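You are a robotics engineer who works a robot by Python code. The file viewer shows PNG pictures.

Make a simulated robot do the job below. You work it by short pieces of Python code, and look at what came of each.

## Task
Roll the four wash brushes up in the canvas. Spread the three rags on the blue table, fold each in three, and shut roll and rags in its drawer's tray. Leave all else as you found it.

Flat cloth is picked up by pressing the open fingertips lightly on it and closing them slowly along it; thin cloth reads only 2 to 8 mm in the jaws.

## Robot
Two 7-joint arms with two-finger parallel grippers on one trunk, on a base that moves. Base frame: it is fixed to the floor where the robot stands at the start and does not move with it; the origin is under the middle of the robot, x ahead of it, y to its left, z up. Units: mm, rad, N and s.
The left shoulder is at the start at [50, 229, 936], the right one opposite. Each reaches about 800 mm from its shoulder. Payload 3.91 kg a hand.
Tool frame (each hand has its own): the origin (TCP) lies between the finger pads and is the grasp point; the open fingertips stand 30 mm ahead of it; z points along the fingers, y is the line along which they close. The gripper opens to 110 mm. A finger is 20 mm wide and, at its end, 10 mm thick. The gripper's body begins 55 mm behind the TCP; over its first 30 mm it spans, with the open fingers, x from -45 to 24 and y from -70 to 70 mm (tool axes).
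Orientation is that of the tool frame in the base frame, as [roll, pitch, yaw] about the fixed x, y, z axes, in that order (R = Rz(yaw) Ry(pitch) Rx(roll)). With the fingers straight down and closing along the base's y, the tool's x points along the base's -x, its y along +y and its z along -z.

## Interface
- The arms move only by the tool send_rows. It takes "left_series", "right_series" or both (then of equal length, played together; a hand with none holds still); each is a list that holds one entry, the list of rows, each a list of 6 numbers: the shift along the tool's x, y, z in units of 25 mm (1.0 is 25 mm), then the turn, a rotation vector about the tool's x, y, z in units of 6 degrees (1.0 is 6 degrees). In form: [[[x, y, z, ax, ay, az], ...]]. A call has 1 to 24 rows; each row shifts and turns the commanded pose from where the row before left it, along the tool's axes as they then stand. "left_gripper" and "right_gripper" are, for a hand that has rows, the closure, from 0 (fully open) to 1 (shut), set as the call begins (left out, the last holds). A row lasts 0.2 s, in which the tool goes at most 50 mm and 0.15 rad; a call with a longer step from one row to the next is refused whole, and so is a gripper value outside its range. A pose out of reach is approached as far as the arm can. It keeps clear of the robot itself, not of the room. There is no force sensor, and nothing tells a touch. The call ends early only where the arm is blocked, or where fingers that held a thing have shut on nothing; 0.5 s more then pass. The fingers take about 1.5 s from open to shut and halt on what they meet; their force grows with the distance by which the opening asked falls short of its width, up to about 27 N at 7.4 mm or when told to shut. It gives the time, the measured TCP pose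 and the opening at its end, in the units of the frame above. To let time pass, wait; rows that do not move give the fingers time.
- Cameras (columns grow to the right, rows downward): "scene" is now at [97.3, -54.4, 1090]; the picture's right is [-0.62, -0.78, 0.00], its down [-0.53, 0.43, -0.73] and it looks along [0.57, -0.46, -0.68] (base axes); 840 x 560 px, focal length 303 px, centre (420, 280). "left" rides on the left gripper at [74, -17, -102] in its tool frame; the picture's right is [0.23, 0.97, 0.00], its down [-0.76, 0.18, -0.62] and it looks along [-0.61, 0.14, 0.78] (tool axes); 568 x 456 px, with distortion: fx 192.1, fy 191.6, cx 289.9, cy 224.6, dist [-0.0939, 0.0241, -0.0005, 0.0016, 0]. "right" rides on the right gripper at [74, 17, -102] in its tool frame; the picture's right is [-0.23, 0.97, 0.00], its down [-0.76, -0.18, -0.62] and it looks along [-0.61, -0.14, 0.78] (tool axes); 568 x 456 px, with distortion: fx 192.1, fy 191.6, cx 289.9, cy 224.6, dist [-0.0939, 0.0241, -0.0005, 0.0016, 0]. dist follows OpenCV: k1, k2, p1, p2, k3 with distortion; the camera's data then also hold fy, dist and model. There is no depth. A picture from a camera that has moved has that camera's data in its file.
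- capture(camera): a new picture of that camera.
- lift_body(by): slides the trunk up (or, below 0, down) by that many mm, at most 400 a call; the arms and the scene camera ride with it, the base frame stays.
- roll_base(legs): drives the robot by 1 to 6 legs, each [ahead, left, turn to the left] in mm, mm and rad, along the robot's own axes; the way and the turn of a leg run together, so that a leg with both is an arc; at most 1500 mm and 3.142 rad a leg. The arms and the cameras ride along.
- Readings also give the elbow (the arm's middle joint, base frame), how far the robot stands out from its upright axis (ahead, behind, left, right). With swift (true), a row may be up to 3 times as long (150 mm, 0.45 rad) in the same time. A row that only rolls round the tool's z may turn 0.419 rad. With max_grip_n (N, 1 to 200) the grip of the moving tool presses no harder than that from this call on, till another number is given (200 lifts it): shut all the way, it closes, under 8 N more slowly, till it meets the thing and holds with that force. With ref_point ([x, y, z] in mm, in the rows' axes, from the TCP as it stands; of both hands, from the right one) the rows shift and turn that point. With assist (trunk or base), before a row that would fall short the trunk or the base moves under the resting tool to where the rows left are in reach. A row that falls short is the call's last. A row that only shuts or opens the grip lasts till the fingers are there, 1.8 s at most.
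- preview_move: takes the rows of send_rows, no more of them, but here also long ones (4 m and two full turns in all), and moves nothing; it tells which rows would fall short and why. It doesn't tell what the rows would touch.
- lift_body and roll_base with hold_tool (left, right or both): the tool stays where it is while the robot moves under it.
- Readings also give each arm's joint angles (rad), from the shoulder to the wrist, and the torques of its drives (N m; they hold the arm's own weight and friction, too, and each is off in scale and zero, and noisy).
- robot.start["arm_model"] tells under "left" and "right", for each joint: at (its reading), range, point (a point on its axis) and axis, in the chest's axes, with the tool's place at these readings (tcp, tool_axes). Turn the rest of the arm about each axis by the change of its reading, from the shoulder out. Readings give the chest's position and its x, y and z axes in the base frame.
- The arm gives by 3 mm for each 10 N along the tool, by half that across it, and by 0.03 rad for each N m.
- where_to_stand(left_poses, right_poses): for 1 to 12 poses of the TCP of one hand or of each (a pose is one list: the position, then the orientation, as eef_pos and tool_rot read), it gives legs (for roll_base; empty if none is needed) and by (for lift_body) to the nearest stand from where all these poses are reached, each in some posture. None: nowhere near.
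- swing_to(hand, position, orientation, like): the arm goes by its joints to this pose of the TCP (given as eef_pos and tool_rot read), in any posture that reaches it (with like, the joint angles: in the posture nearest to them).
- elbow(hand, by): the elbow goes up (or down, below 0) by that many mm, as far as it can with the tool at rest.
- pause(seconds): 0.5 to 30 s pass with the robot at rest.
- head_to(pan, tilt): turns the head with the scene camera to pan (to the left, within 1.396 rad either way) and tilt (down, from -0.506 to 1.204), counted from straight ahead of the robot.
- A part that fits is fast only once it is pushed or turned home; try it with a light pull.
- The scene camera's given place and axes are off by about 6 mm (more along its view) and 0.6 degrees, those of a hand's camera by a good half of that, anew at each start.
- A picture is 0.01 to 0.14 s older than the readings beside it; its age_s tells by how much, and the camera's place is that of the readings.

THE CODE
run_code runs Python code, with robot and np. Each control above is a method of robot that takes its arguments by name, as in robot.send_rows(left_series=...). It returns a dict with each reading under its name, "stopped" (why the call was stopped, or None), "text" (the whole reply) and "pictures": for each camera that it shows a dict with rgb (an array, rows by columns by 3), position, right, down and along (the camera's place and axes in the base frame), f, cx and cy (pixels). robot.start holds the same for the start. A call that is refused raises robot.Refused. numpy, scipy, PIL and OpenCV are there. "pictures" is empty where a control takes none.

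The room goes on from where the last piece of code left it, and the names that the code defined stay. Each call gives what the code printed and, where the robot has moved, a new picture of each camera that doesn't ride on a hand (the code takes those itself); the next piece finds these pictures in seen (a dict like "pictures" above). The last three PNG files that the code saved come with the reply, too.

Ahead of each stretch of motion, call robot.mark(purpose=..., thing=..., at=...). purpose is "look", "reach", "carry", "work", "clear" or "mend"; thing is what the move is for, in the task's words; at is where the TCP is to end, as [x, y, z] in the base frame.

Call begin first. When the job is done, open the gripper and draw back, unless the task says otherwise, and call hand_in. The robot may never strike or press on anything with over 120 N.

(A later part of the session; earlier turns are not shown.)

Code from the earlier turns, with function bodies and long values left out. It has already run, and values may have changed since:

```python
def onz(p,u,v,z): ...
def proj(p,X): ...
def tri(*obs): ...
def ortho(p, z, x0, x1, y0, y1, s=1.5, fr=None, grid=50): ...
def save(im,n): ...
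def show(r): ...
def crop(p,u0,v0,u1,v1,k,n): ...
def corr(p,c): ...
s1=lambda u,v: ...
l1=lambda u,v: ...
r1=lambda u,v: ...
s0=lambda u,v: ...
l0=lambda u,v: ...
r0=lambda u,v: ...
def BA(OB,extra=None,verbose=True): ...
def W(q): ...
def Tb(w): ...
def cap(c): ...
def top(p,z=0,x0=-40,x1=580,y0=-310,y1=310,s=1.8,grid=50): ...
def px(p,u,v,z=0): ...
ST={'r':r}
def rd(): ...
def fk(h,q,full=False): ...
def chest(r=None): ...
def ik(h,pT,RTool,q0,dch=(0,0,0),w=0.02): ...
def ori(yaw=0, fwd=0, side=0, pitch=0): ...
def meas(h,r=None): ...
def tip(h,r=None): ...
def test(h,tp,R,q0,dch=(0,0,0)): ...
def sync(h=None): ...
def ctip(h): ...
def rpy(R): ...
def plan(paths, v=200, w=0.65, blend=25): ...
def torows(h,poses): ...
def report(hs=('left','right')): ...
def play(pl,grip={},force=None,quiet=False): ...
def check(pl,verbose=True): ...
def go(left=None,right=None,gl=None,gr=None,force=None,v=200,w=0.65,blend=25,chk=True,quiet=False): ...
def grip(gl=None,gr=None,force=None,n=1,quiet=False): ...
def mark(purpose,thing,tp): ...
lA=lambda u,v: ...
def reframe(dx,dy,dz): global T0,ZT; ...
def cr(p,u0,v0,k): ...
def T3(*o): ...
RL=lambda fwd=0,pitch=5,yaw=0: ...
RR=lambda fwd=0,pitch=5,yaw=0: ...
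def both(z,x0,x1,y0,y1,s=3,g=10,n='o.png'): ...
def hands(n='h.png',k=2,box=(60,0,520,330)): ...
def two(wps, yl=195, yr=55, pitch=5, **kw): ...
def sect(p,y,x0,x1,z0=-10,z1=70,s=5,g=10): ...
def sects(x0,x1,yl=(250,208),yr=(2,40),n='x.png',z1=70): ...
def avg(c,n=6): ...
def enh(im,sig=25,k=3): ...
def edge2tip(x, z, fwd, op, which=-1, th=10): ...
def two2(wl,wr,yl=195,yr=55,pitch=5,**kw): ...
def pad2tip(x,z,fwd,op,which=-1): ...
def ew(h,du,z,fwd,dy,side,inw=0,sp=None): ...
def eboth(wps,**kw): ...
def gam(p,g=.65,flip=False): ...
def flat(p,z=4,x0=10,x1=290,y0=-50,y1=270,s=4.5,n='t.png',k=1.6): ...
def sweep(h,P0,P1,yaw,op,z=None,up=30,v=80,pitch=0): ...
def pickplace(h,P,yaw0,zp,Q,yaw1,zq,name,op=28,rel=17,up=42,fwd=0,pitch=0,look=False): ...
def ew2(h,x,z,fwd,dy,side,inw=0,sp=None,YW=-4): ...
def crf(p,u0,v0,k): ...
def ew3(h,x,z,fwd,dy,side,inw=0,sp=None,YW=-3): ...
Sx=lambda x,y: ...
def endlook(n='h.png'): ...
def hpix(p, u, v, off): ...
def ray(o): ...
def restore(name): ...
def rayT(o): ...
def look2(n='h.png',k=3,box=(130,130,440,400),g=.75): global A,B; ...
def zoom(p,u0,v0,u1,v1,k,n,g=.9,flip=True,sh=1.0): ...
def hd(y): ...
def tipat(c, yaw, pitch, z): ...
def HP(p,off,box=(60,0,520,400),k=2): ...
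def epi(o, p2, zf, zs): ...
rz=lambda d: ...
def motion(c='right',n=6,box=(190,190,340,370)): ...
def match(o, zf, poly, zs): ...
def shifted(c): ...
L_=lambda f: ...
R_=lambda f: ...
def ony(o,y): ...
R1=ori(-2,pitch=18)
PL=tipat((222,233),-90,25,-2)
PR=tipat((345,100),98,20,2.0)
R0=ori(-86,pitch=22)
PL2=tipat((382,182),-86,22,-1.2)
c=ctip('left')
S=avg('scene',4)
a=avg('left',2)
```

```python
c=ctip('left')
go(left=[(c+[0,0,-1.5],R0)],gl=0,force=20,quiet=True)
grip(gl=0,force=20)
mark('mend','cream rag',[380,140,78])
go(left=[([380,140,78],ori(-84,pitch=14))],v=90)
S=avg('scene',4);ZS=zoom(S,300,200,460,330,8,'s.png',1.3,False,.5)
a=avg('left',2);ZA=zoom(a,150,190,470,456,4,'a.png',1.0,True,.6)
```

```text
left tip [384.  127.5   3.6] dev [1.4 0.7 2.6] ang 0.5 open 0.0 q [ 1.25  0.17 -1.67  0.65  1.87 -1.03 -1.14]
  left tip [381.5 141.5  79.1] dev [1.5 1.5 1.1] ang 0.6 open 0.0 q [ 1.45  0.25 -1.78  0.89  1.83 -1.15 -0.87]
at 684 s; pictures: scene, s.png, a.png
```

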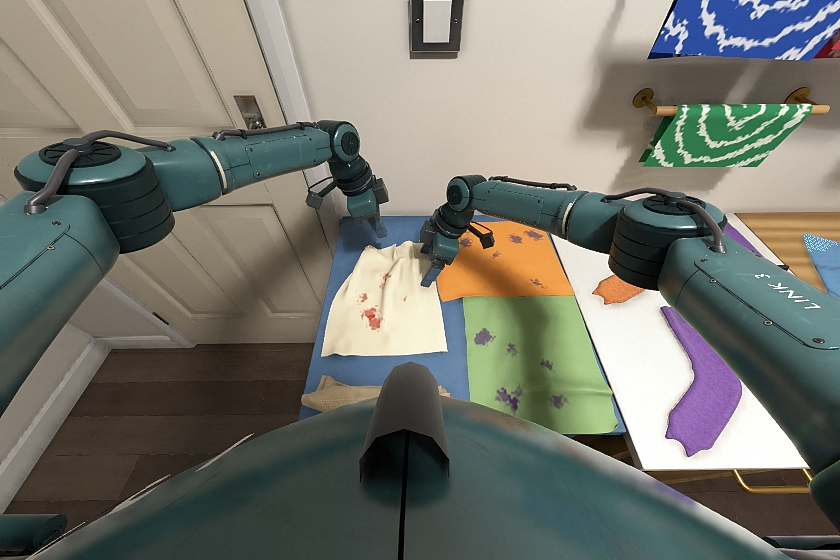

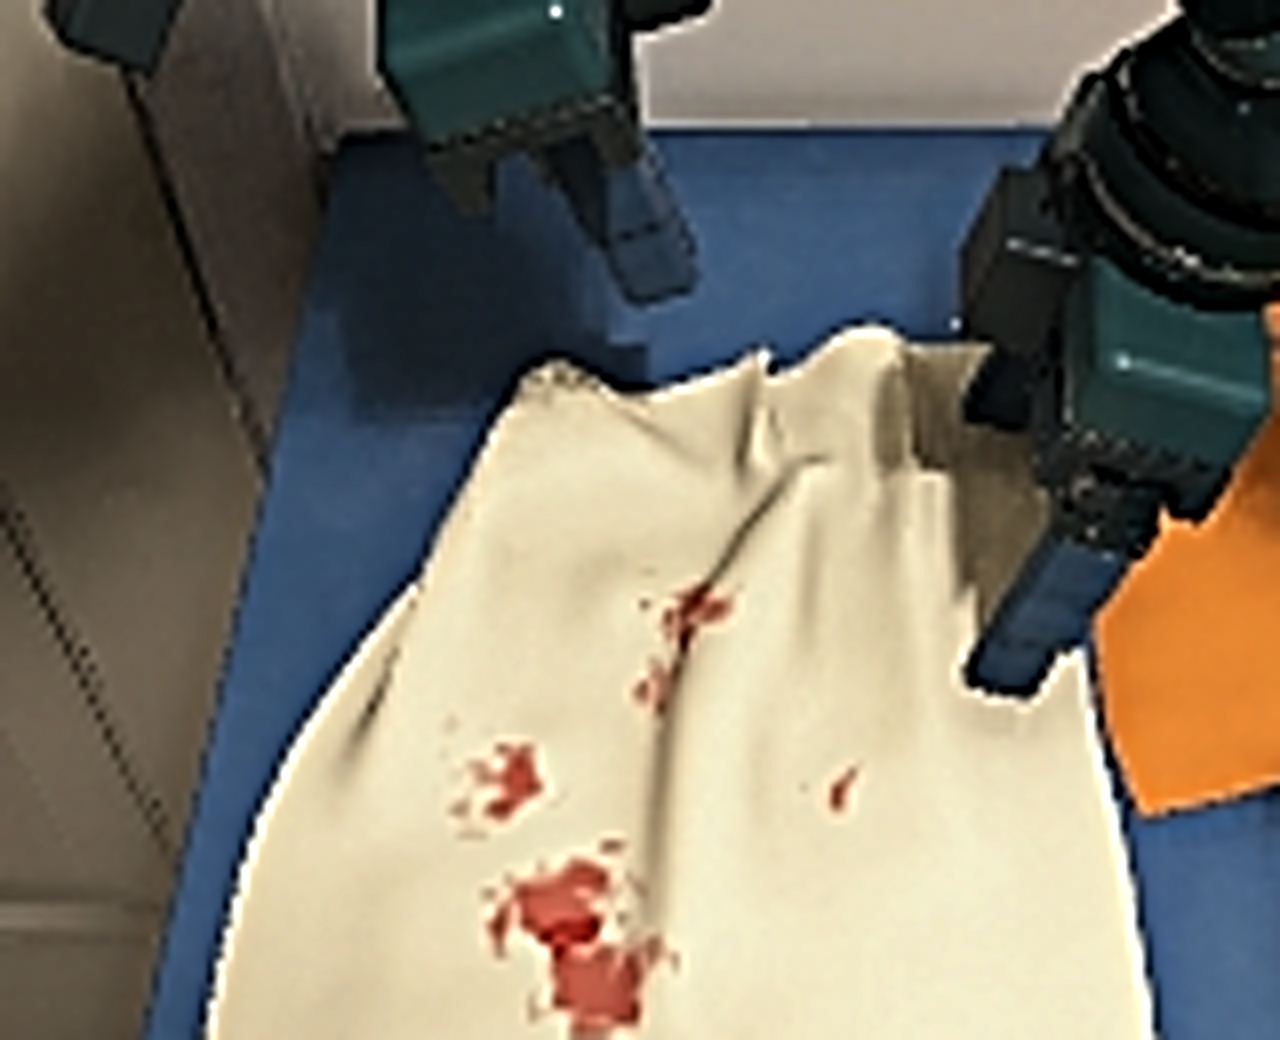

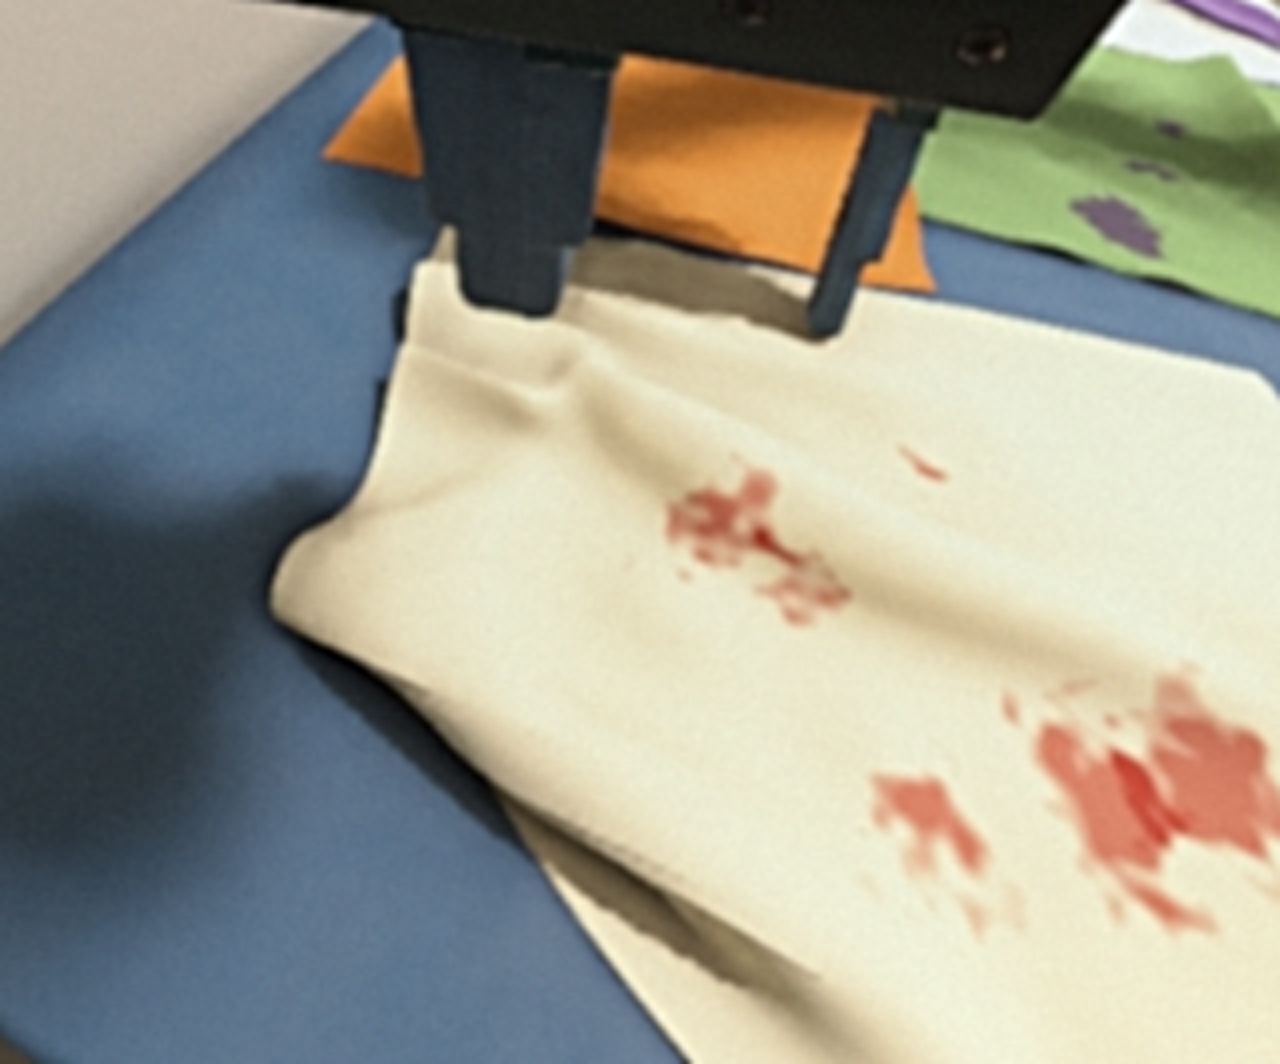

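```python
for uv in [(520,830),(600,950),(690,1060)]: print(px(*ZA(*uv),2).round())
R0=ori(-108,pitch=24);PL=tipat((286,235),-108,24,-2.6)
mark('mend','cream rag',PL)
go(left=[(PL+[5,0,36],R0),(PL,R0,60)],gl=36,blend=14)
a=avg('left',2);ZA=zoom(a,150,190,470,400,3,'a0.png',1.0,True,.6)
grip(gl=0,force=20)
if ST['r']['left_gripper_width']>1:
    go(left=[([292,225,85],ori(-100,pitch=24))],v=90)
S=avg('scene',4);ZS=zoom(S,300,200,460,330,8,'s.png',1.3,False,.5)
a=avg('left',2);ZA=zoom(a,100,190,470,456,4,'a.png',.8,True,.6)
```

```text
[351. 214.   2.]
[331. 226.   2.]
[313. 234.   2.]
  left tip [284.6 226.7   3.8] dev [1.4 0.4 2.4] ang 0.3 open 35.9 q [ 1.26  0.62 -1.73  1.22  1.9  -1.07 -1.44]
  left tip [284.5 226.7   3.8] dev [1.4 0.4 2.3] ang 0.7 open 2.2 q [ 1.26  0.62 -1.73  1.22  1.9  -1.06 -1.44]
  left tip [293.  226.4  86.5] dev [1.  1.4 1.5] ang 0.4 open 2.6 q [ 1.41  0.72 -1.71  1.39  1.89 -1.12 -1.18]
at 689 s; pictures: scene, a0.png, s.png, a.png
```

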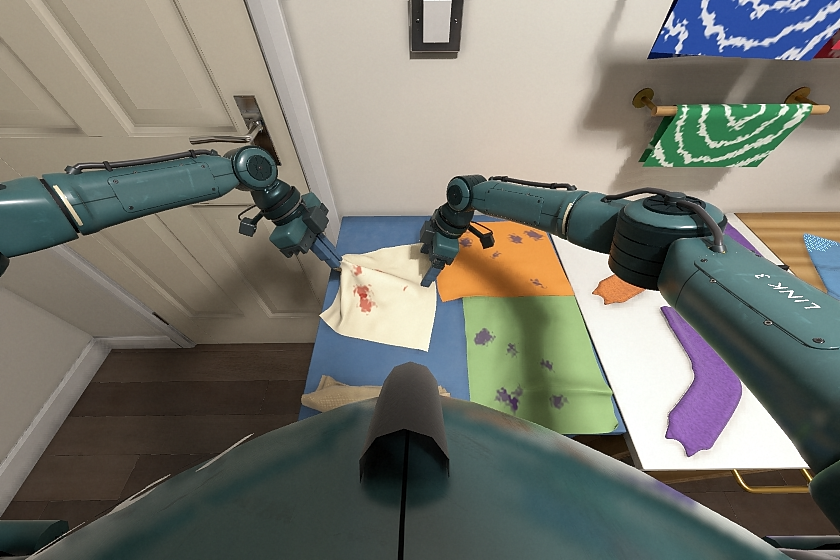

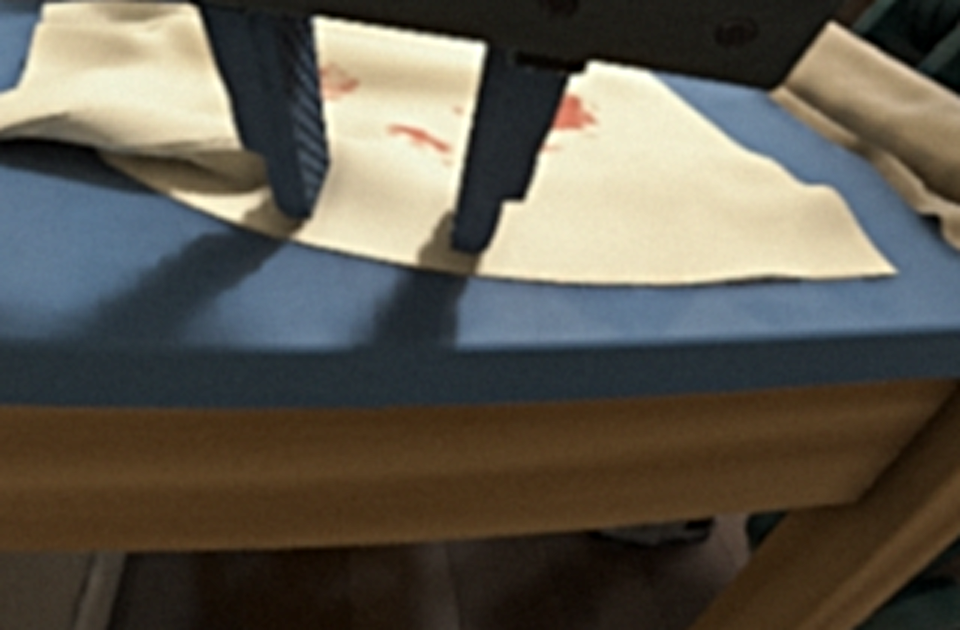

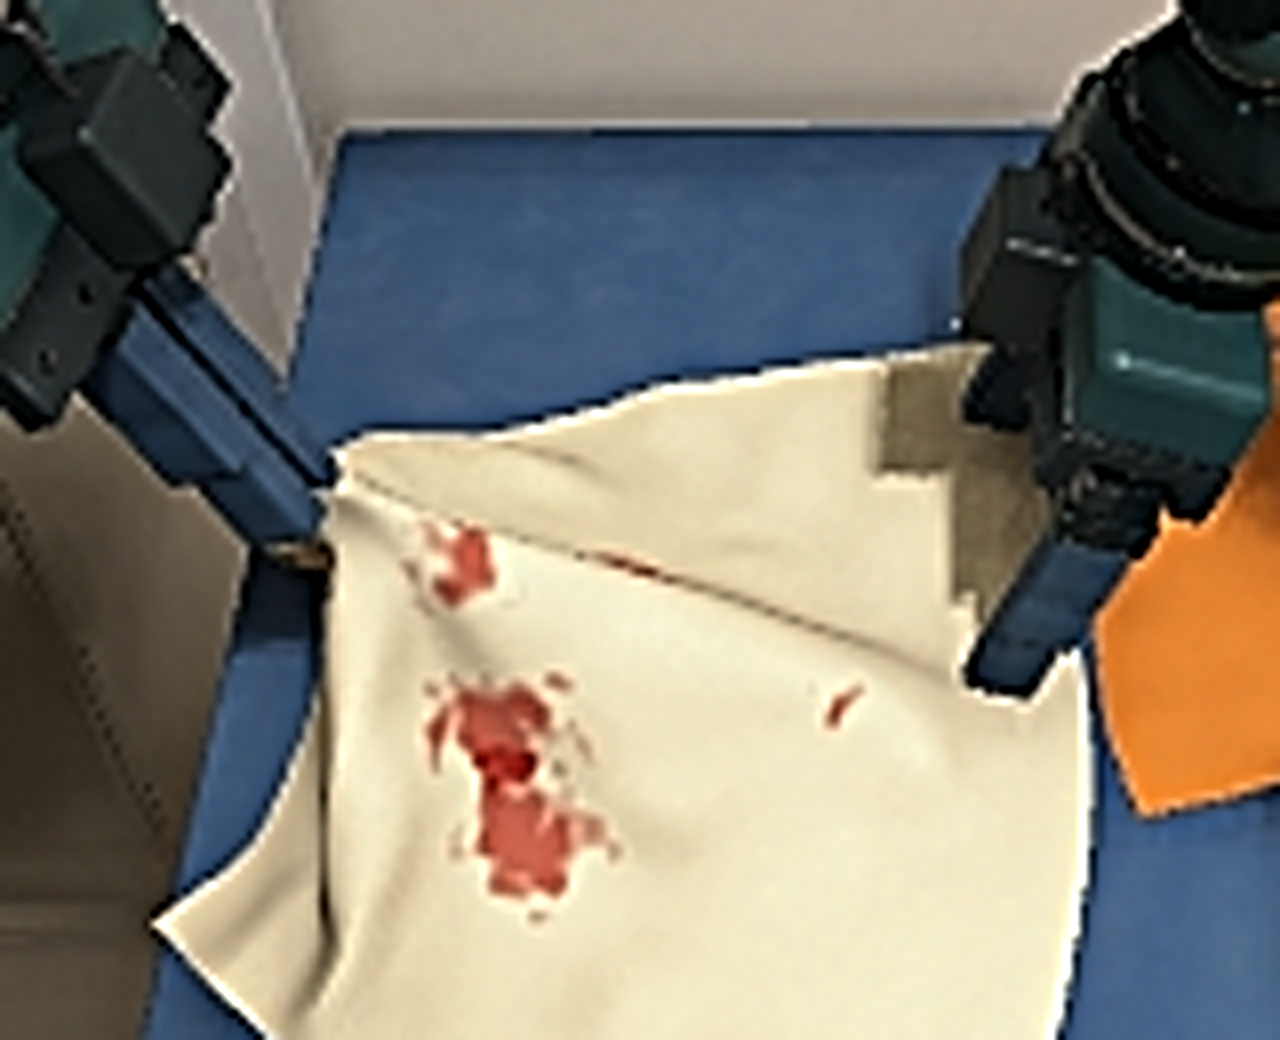

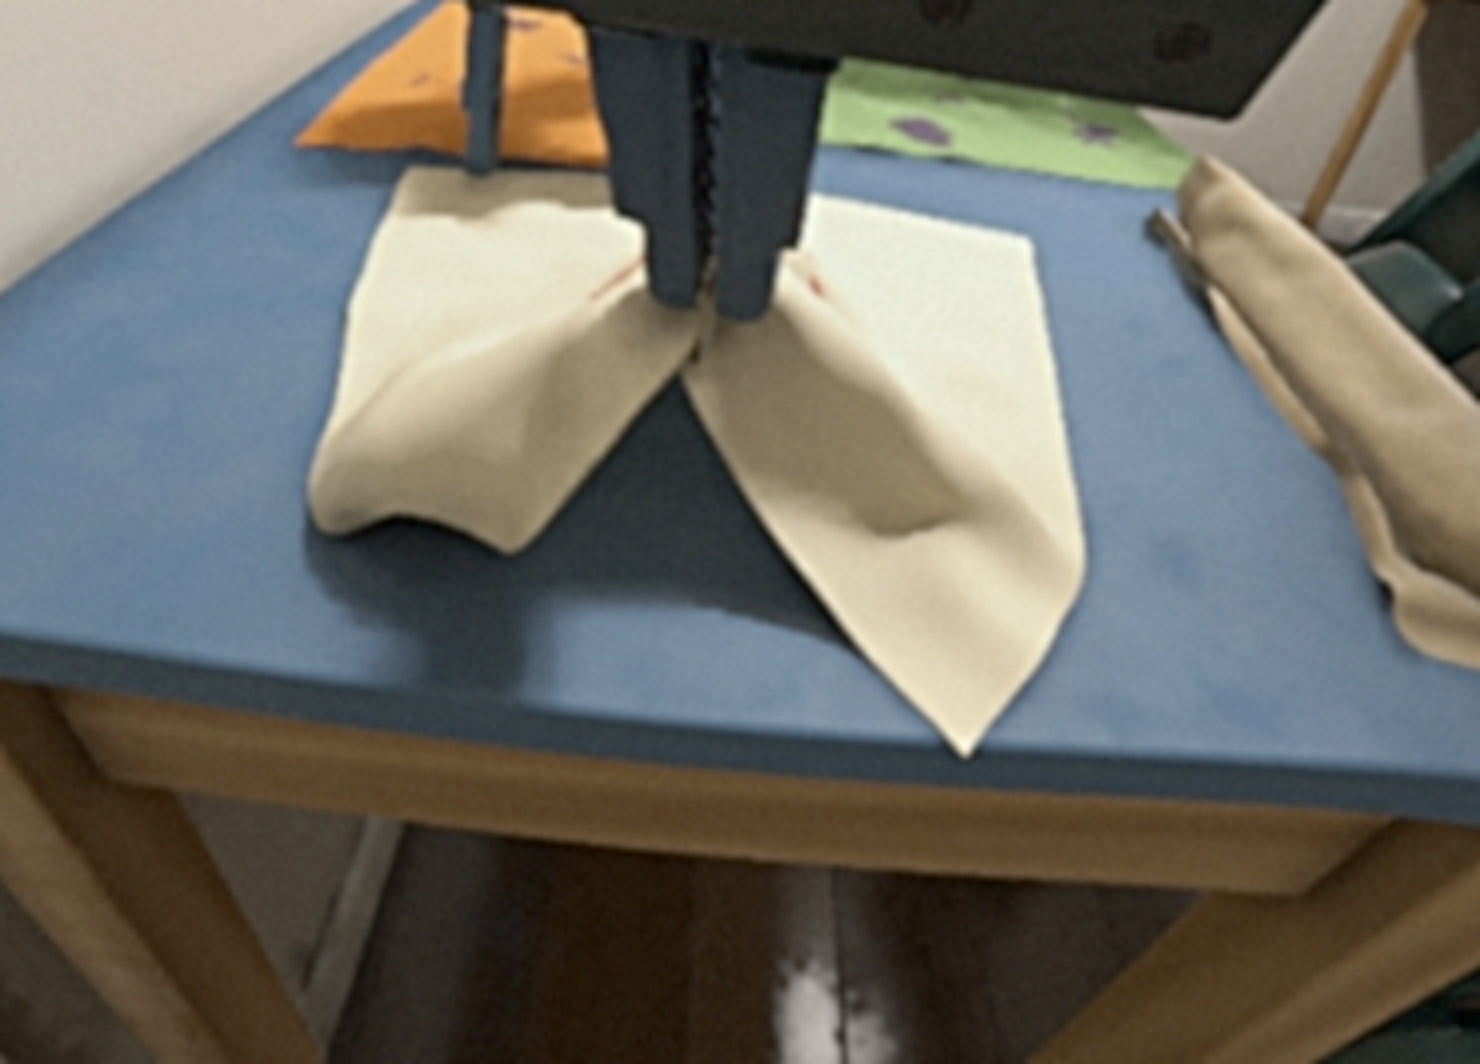

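```python
print(px(*ZA(512,552),2).round(),px(*ZA(965,755),2).round())
mark('work','cream rag',[268,250,6])
go(left=[([262,236,50],ori(-97,pitch=24)),([255,246,18],ori(-96,pitch=24)),([268,250,6],ori(-96,pitch=24))],v=60,blend=10)
a=avg('left',2);ZA=zoom(a,100,190,470,400,3,'a0.png',.8,True,.6)
grip(gl=38,quiet=True)
go(left=[([268,252,45],ori(-92,pitch=24))],v=100)
S=avg('scene',4);save(top(gam(S,1.4),4,80,480,-40,300,3,20),'t.png')
a=avg('left',2);ZA=zoom(a,100,190,470,400,4,'a.png',.8,True,.6)
```

```text
[336. 238.   2.] [231. 276.   2.]
  left tip [268.3 250.3   7.5] dev [0.3 0.3 1.5] ang 0.4 open 2.6 q [ 1.26  0.76 -1.75  1.4   1.84 -0.95 -1.2 ]
  left tip [268.9 252.8  46.1] dev [0.9 0.8 1.1] ang 0.5 open 37.7 q [ 1.36  0.83 -1.78  1.51  1.84 -0.96 -1.06]
at 693 s; pictures: scene, a0.png, t.png, a.png
```

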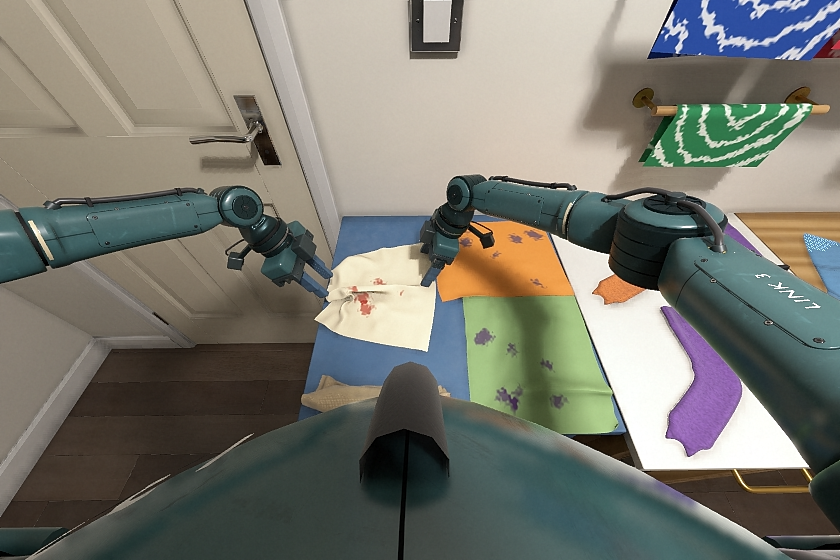

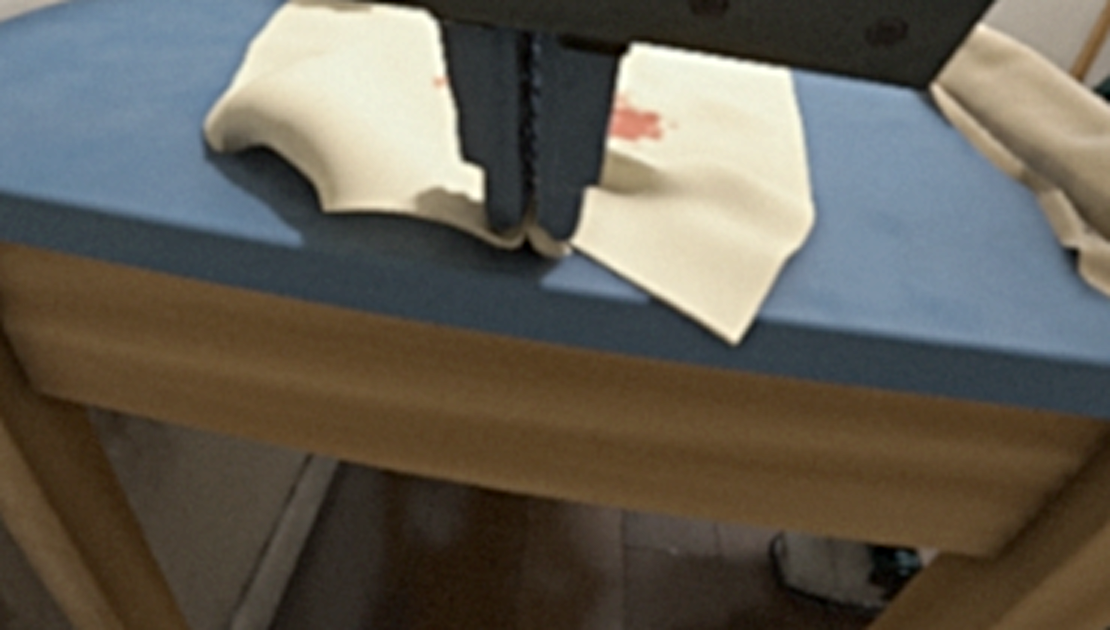

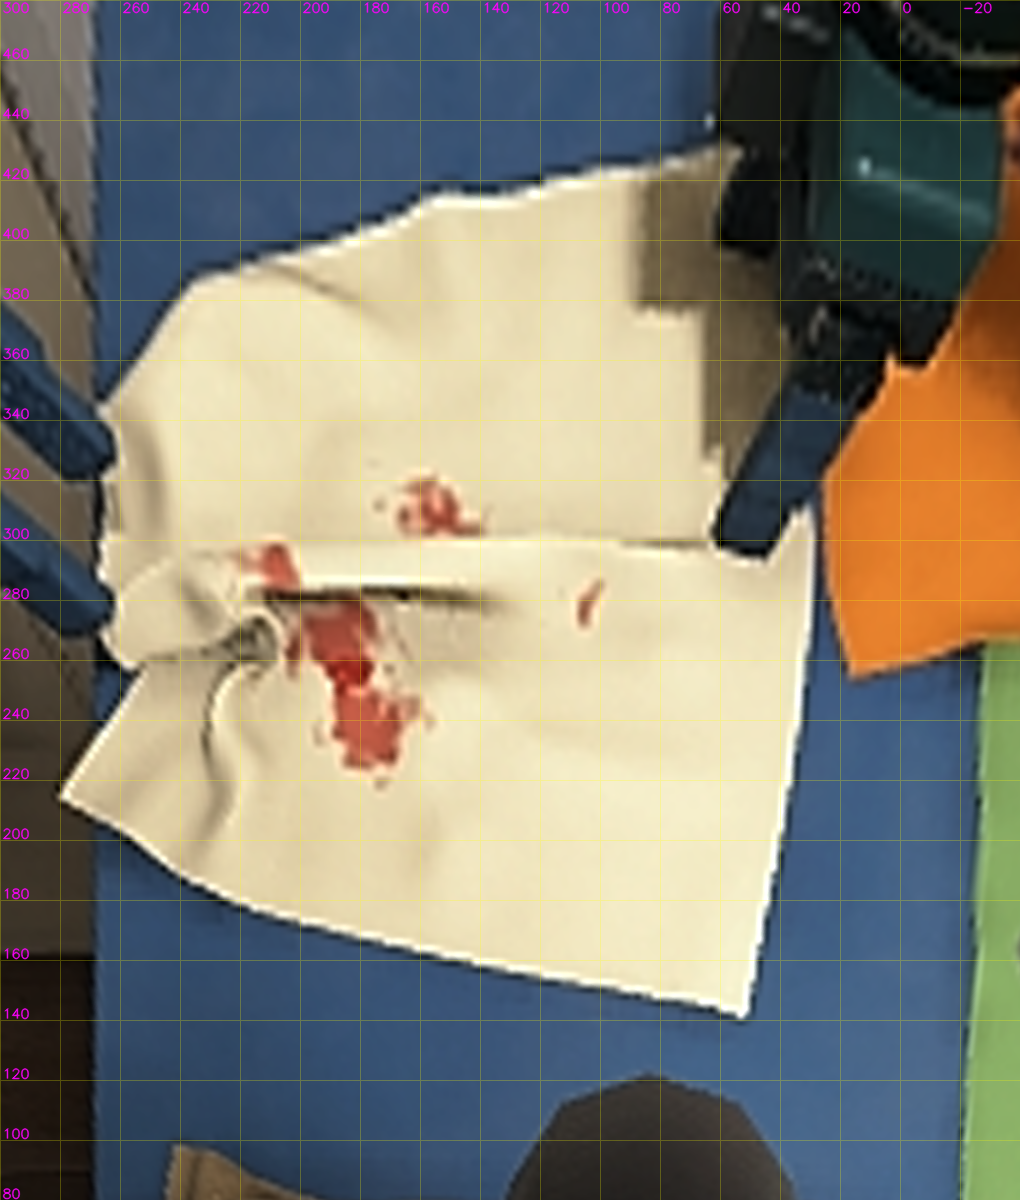

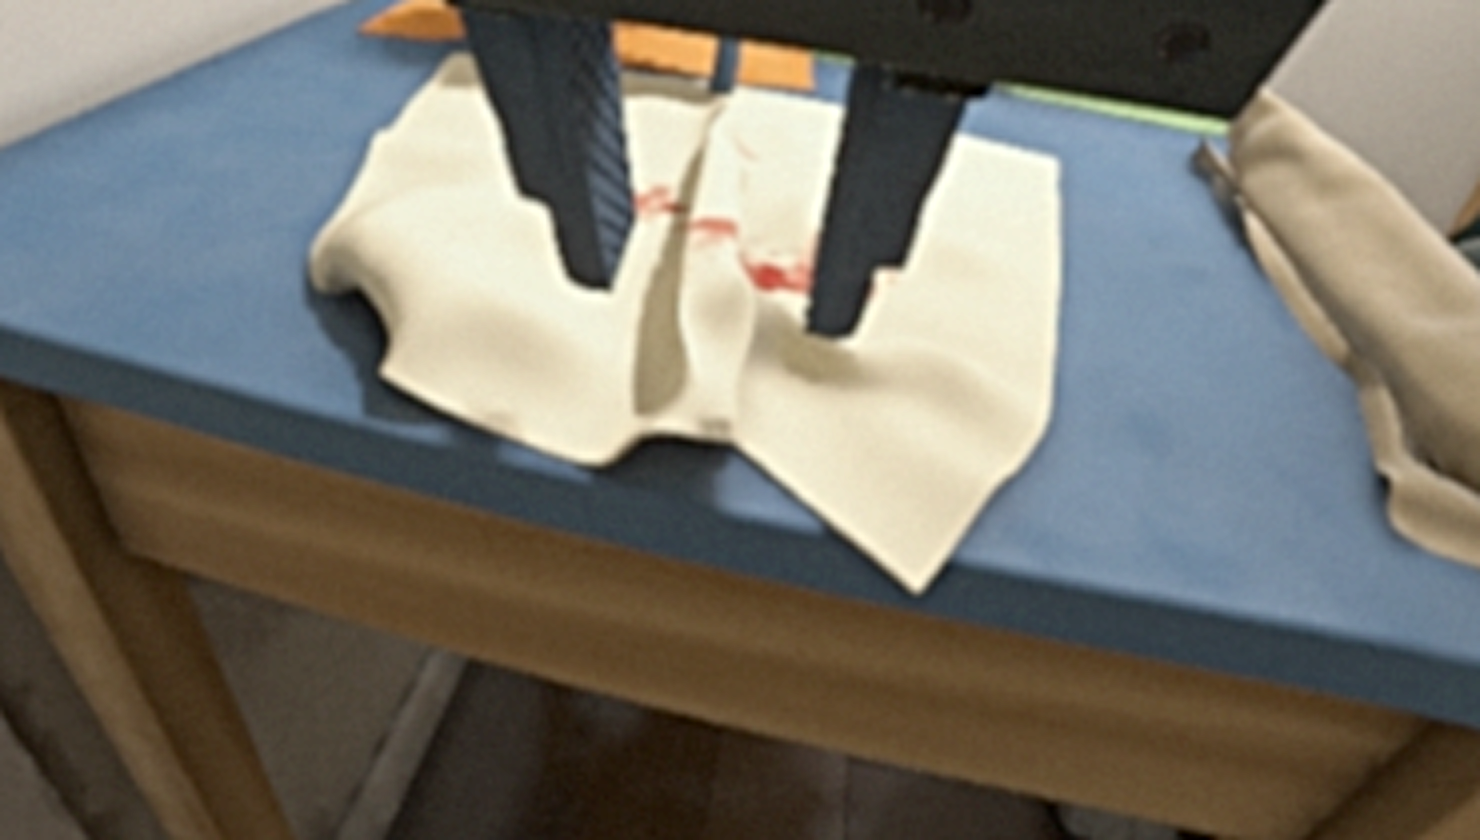

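```python
R0=ori(-90,pitch=22)
P0=tipat((216,256),-90,22,-1.6);P1=tipat((140,234),-90,22,-1.6)
mark('work','cream rag',P1)
go(left=[(P0+[3,0,26],R0),(P0,R0,60)],gl=0,blend=10,quiet=True)
go(left=[((P0+P1)/2+[0,4,0],R0),(P1,R0)],v=70)
go(left=[(P1+[4,0,30],R0),([325,250,50],R0)],blend=12,quiet=True)
S=avg('scene',4);save(top(gam(S,1.4),4,80,480,-40,300,3,20),'t.png')
a=avg('left',2);ZA=zoom(a,100,190,470,400,4,'a.png',.8,True,.6)
```

```text
left tip [141.3 225.1   4.7] dev [1.3 0.4 2.5] ang 0.6 open 0.0 q [ 1.3   0.96 -1.93  1.98  1.39 -0.76 -0.56]
at 697 s; pictures: scene, t.png, a.png
```

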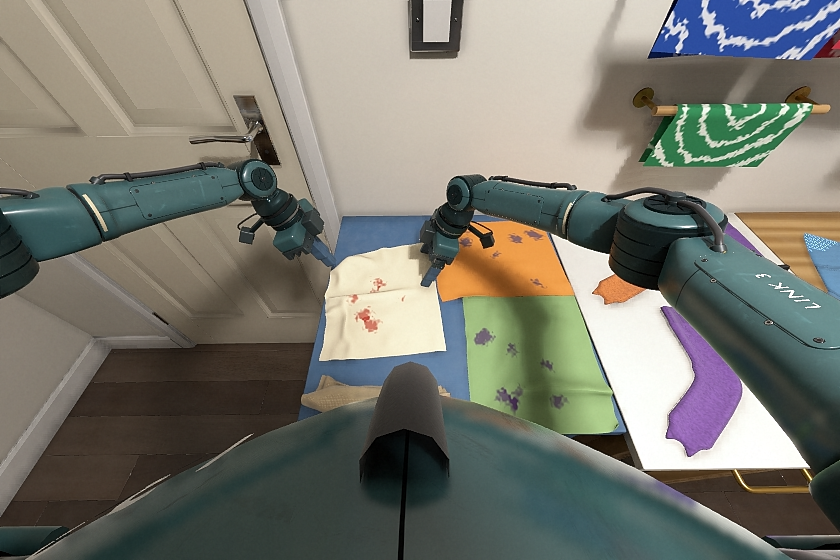

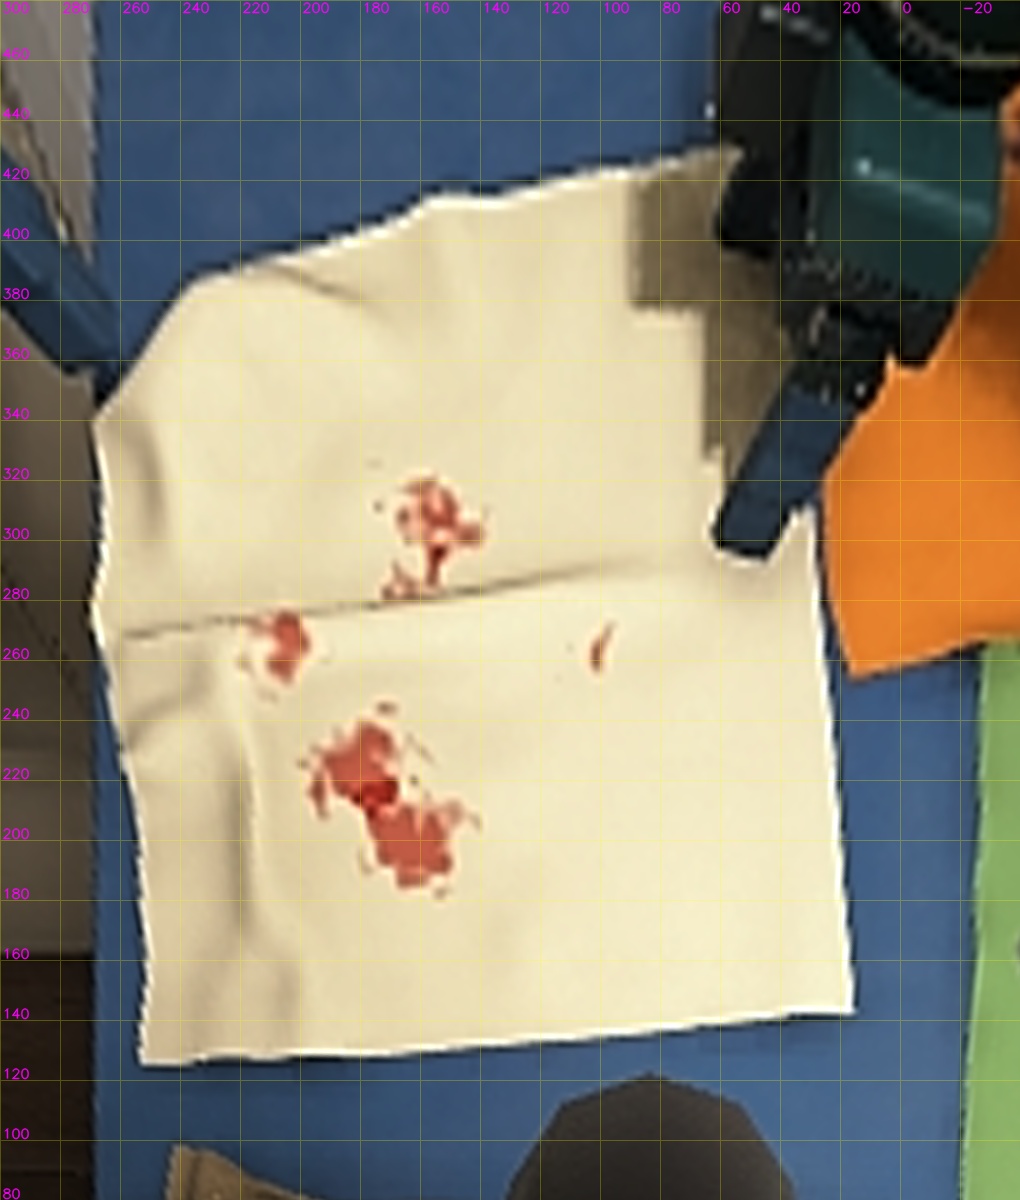

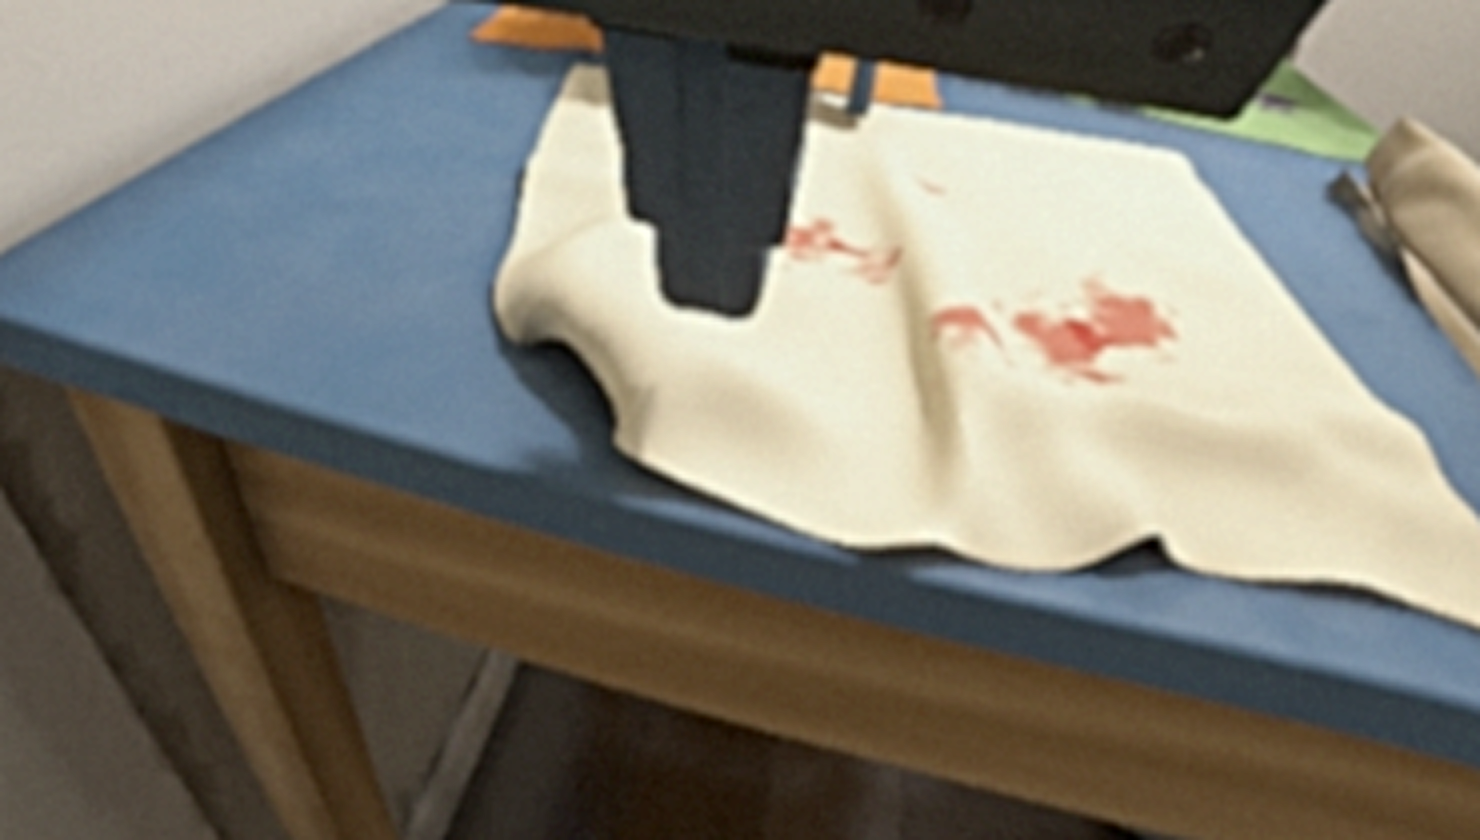

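```python
R0=ori(-88,pitch=22);P0=tipat((350,184),-88,22,-1.4)
mark('mend','cream rag',P0+[6,72,0])
go(left=[(P0+[-2,6,30],R0),(P0,R0,60)],blend=12,quiet=True)
cr_=ctip('right')
go(left=[(P0+[8,74,0],R0)],right=[(cr_+[0,70,0],None)],v=55)
S=avg('scene',4);save(top(gam(S,1.4),4,80,480,0,380,3,20),'t.png')
a=avg('left',2);ZA=zoom(a,130,190,470,456,4,'a.png',.8,True,.6)
```

```text
left tip [359.7 249.6   3. ] dev [1.3 0.9 0.6] ang 0.5 open 0.0 q [ 1.27  0.5  -1.72  0.9   1.95 -1.04 -1.28]
  right tip [346.7 127.    5.9] dev [-0.3 -0.4  0.5] ang 0.1 open 89.5 q [ 1.25 -0.07 -1.69  0.61  1.77 -1.04 -0.99]
at 701 s; pictures: scene, t.png, a.png
```

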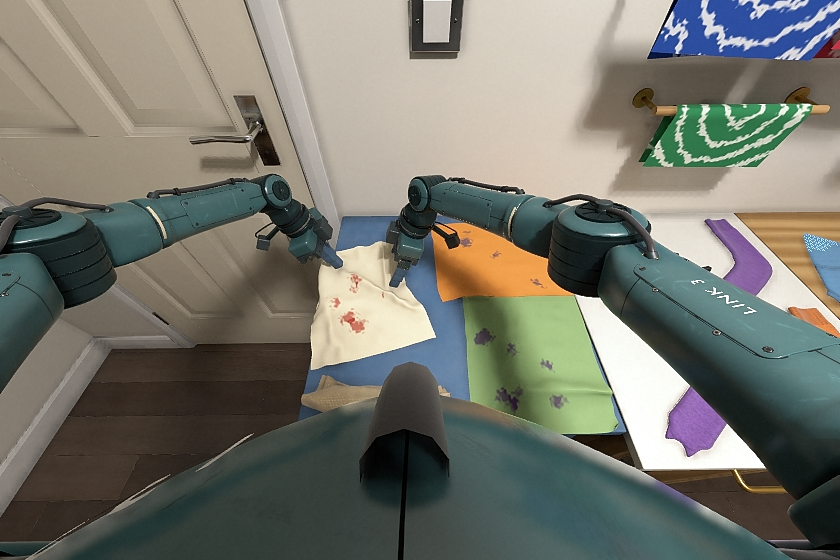

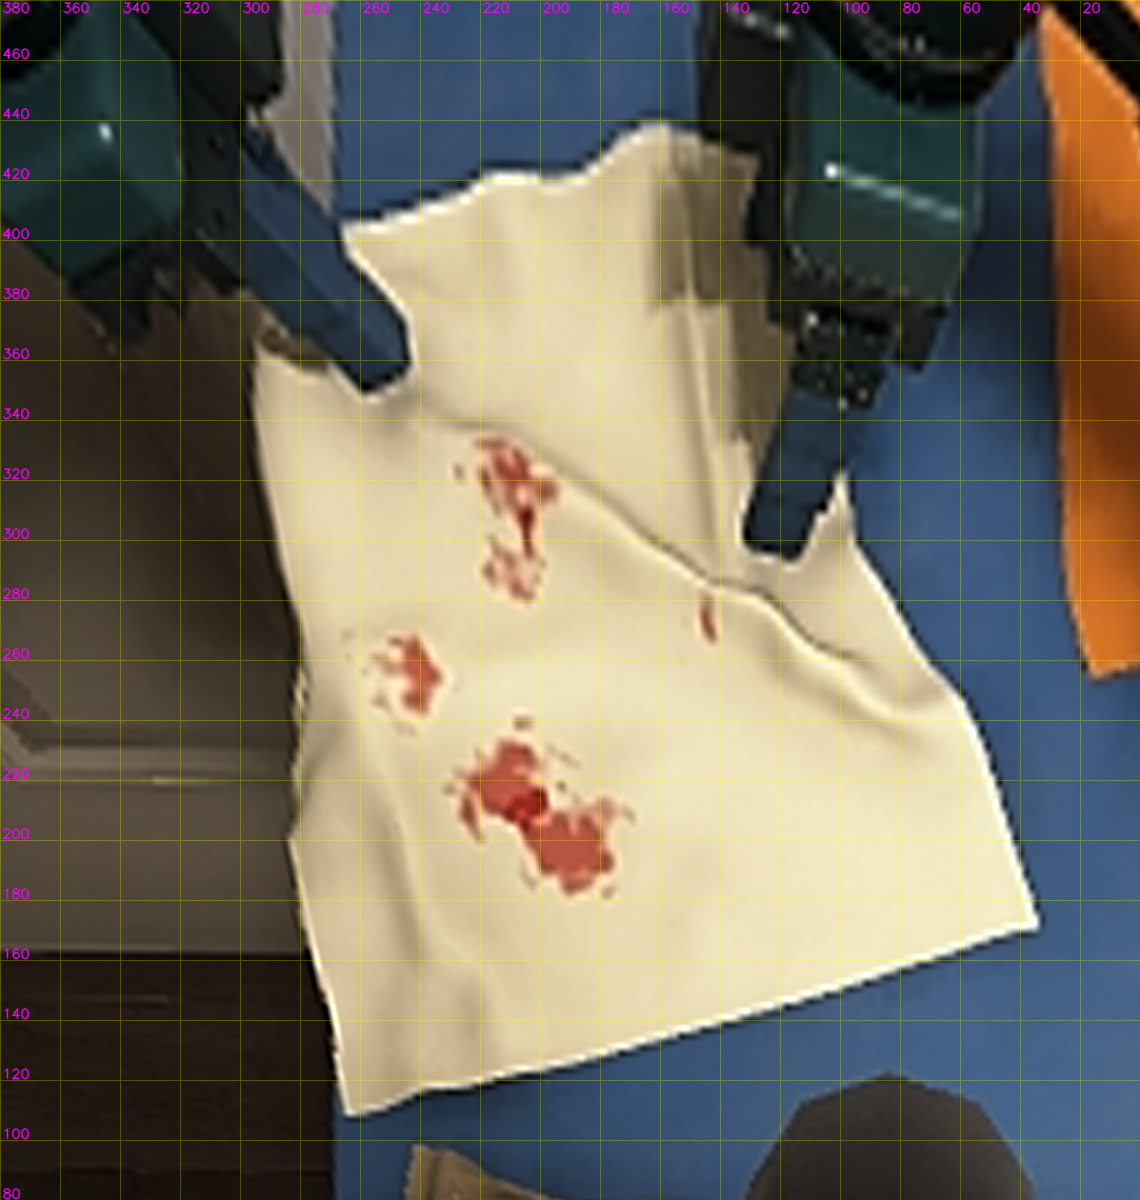

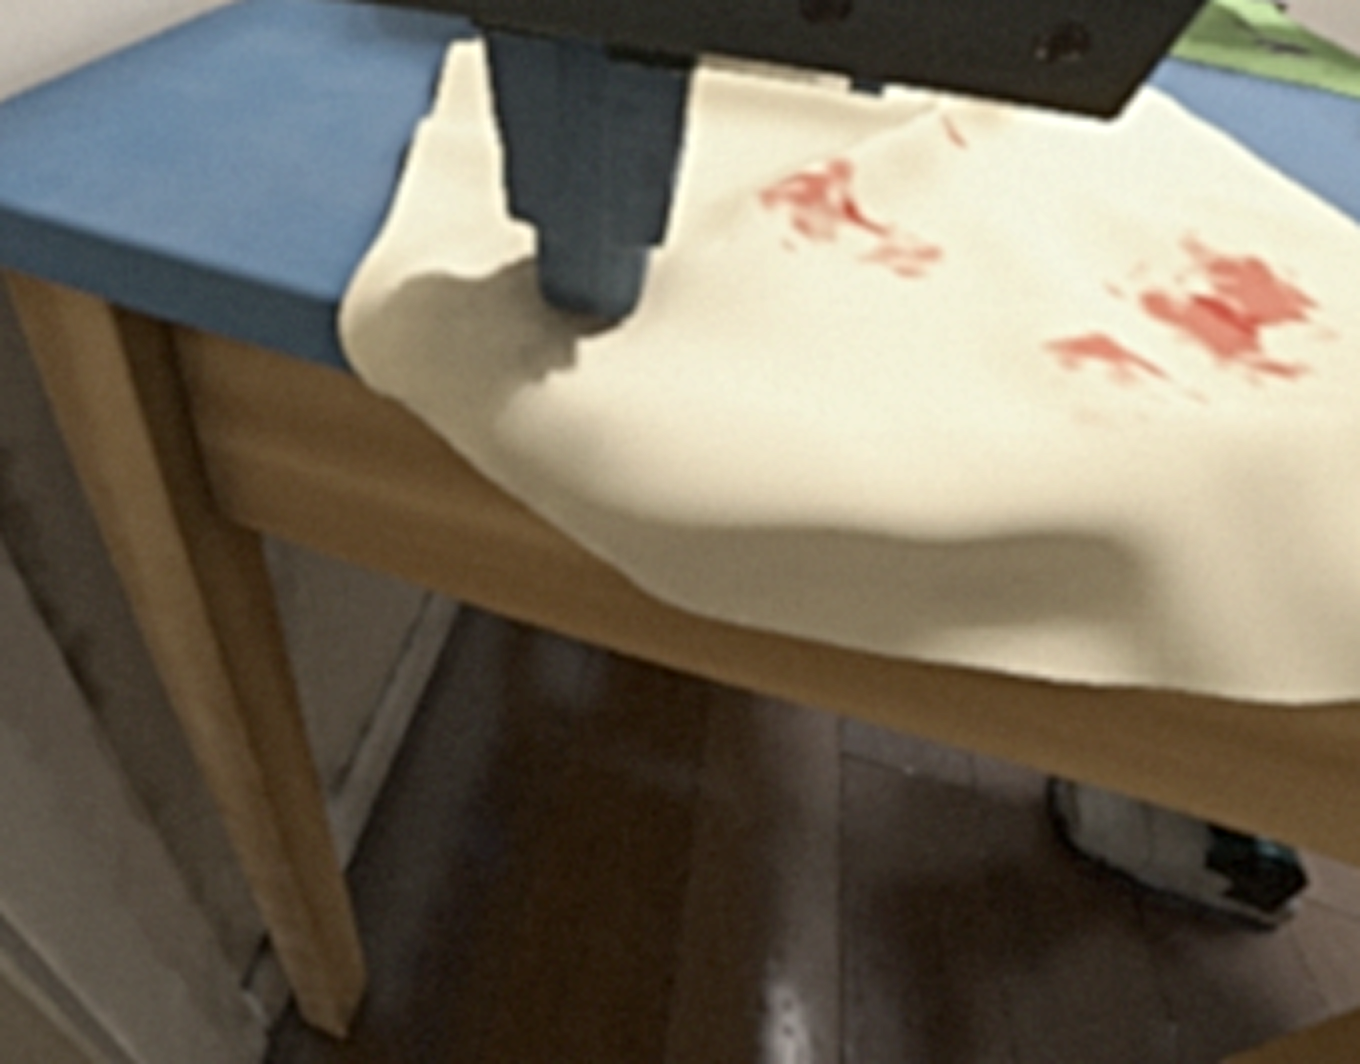

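```python
mark('look','cream rag',[345,345,-15])
c=ctip('left')
go(left=[(c+[-3,5,32],None),([350,335,35],ori(-70,pitch=45)),([345,348,-12],ori(-52,pitch=68))],gl=40,blend=15)
a=avg('left',8);ZA=zoom(a,190,200,440,360,6,'a.png',.55,True,.6)
S=avg('scene',4);ZS=zoom(S,280,220,400,330,9,'s.png',1.2,False,.5)
```

```text
left tip [345.7 349.7 -12.4] dev [ 0.7  1.7 -0.4] ang 0.4 open 40.0 q [ 0.54  0.79 -0.89  0.97  2.61 -0.77 -1.89]
at 703 s; pictures: scene, a.png, s.png
```

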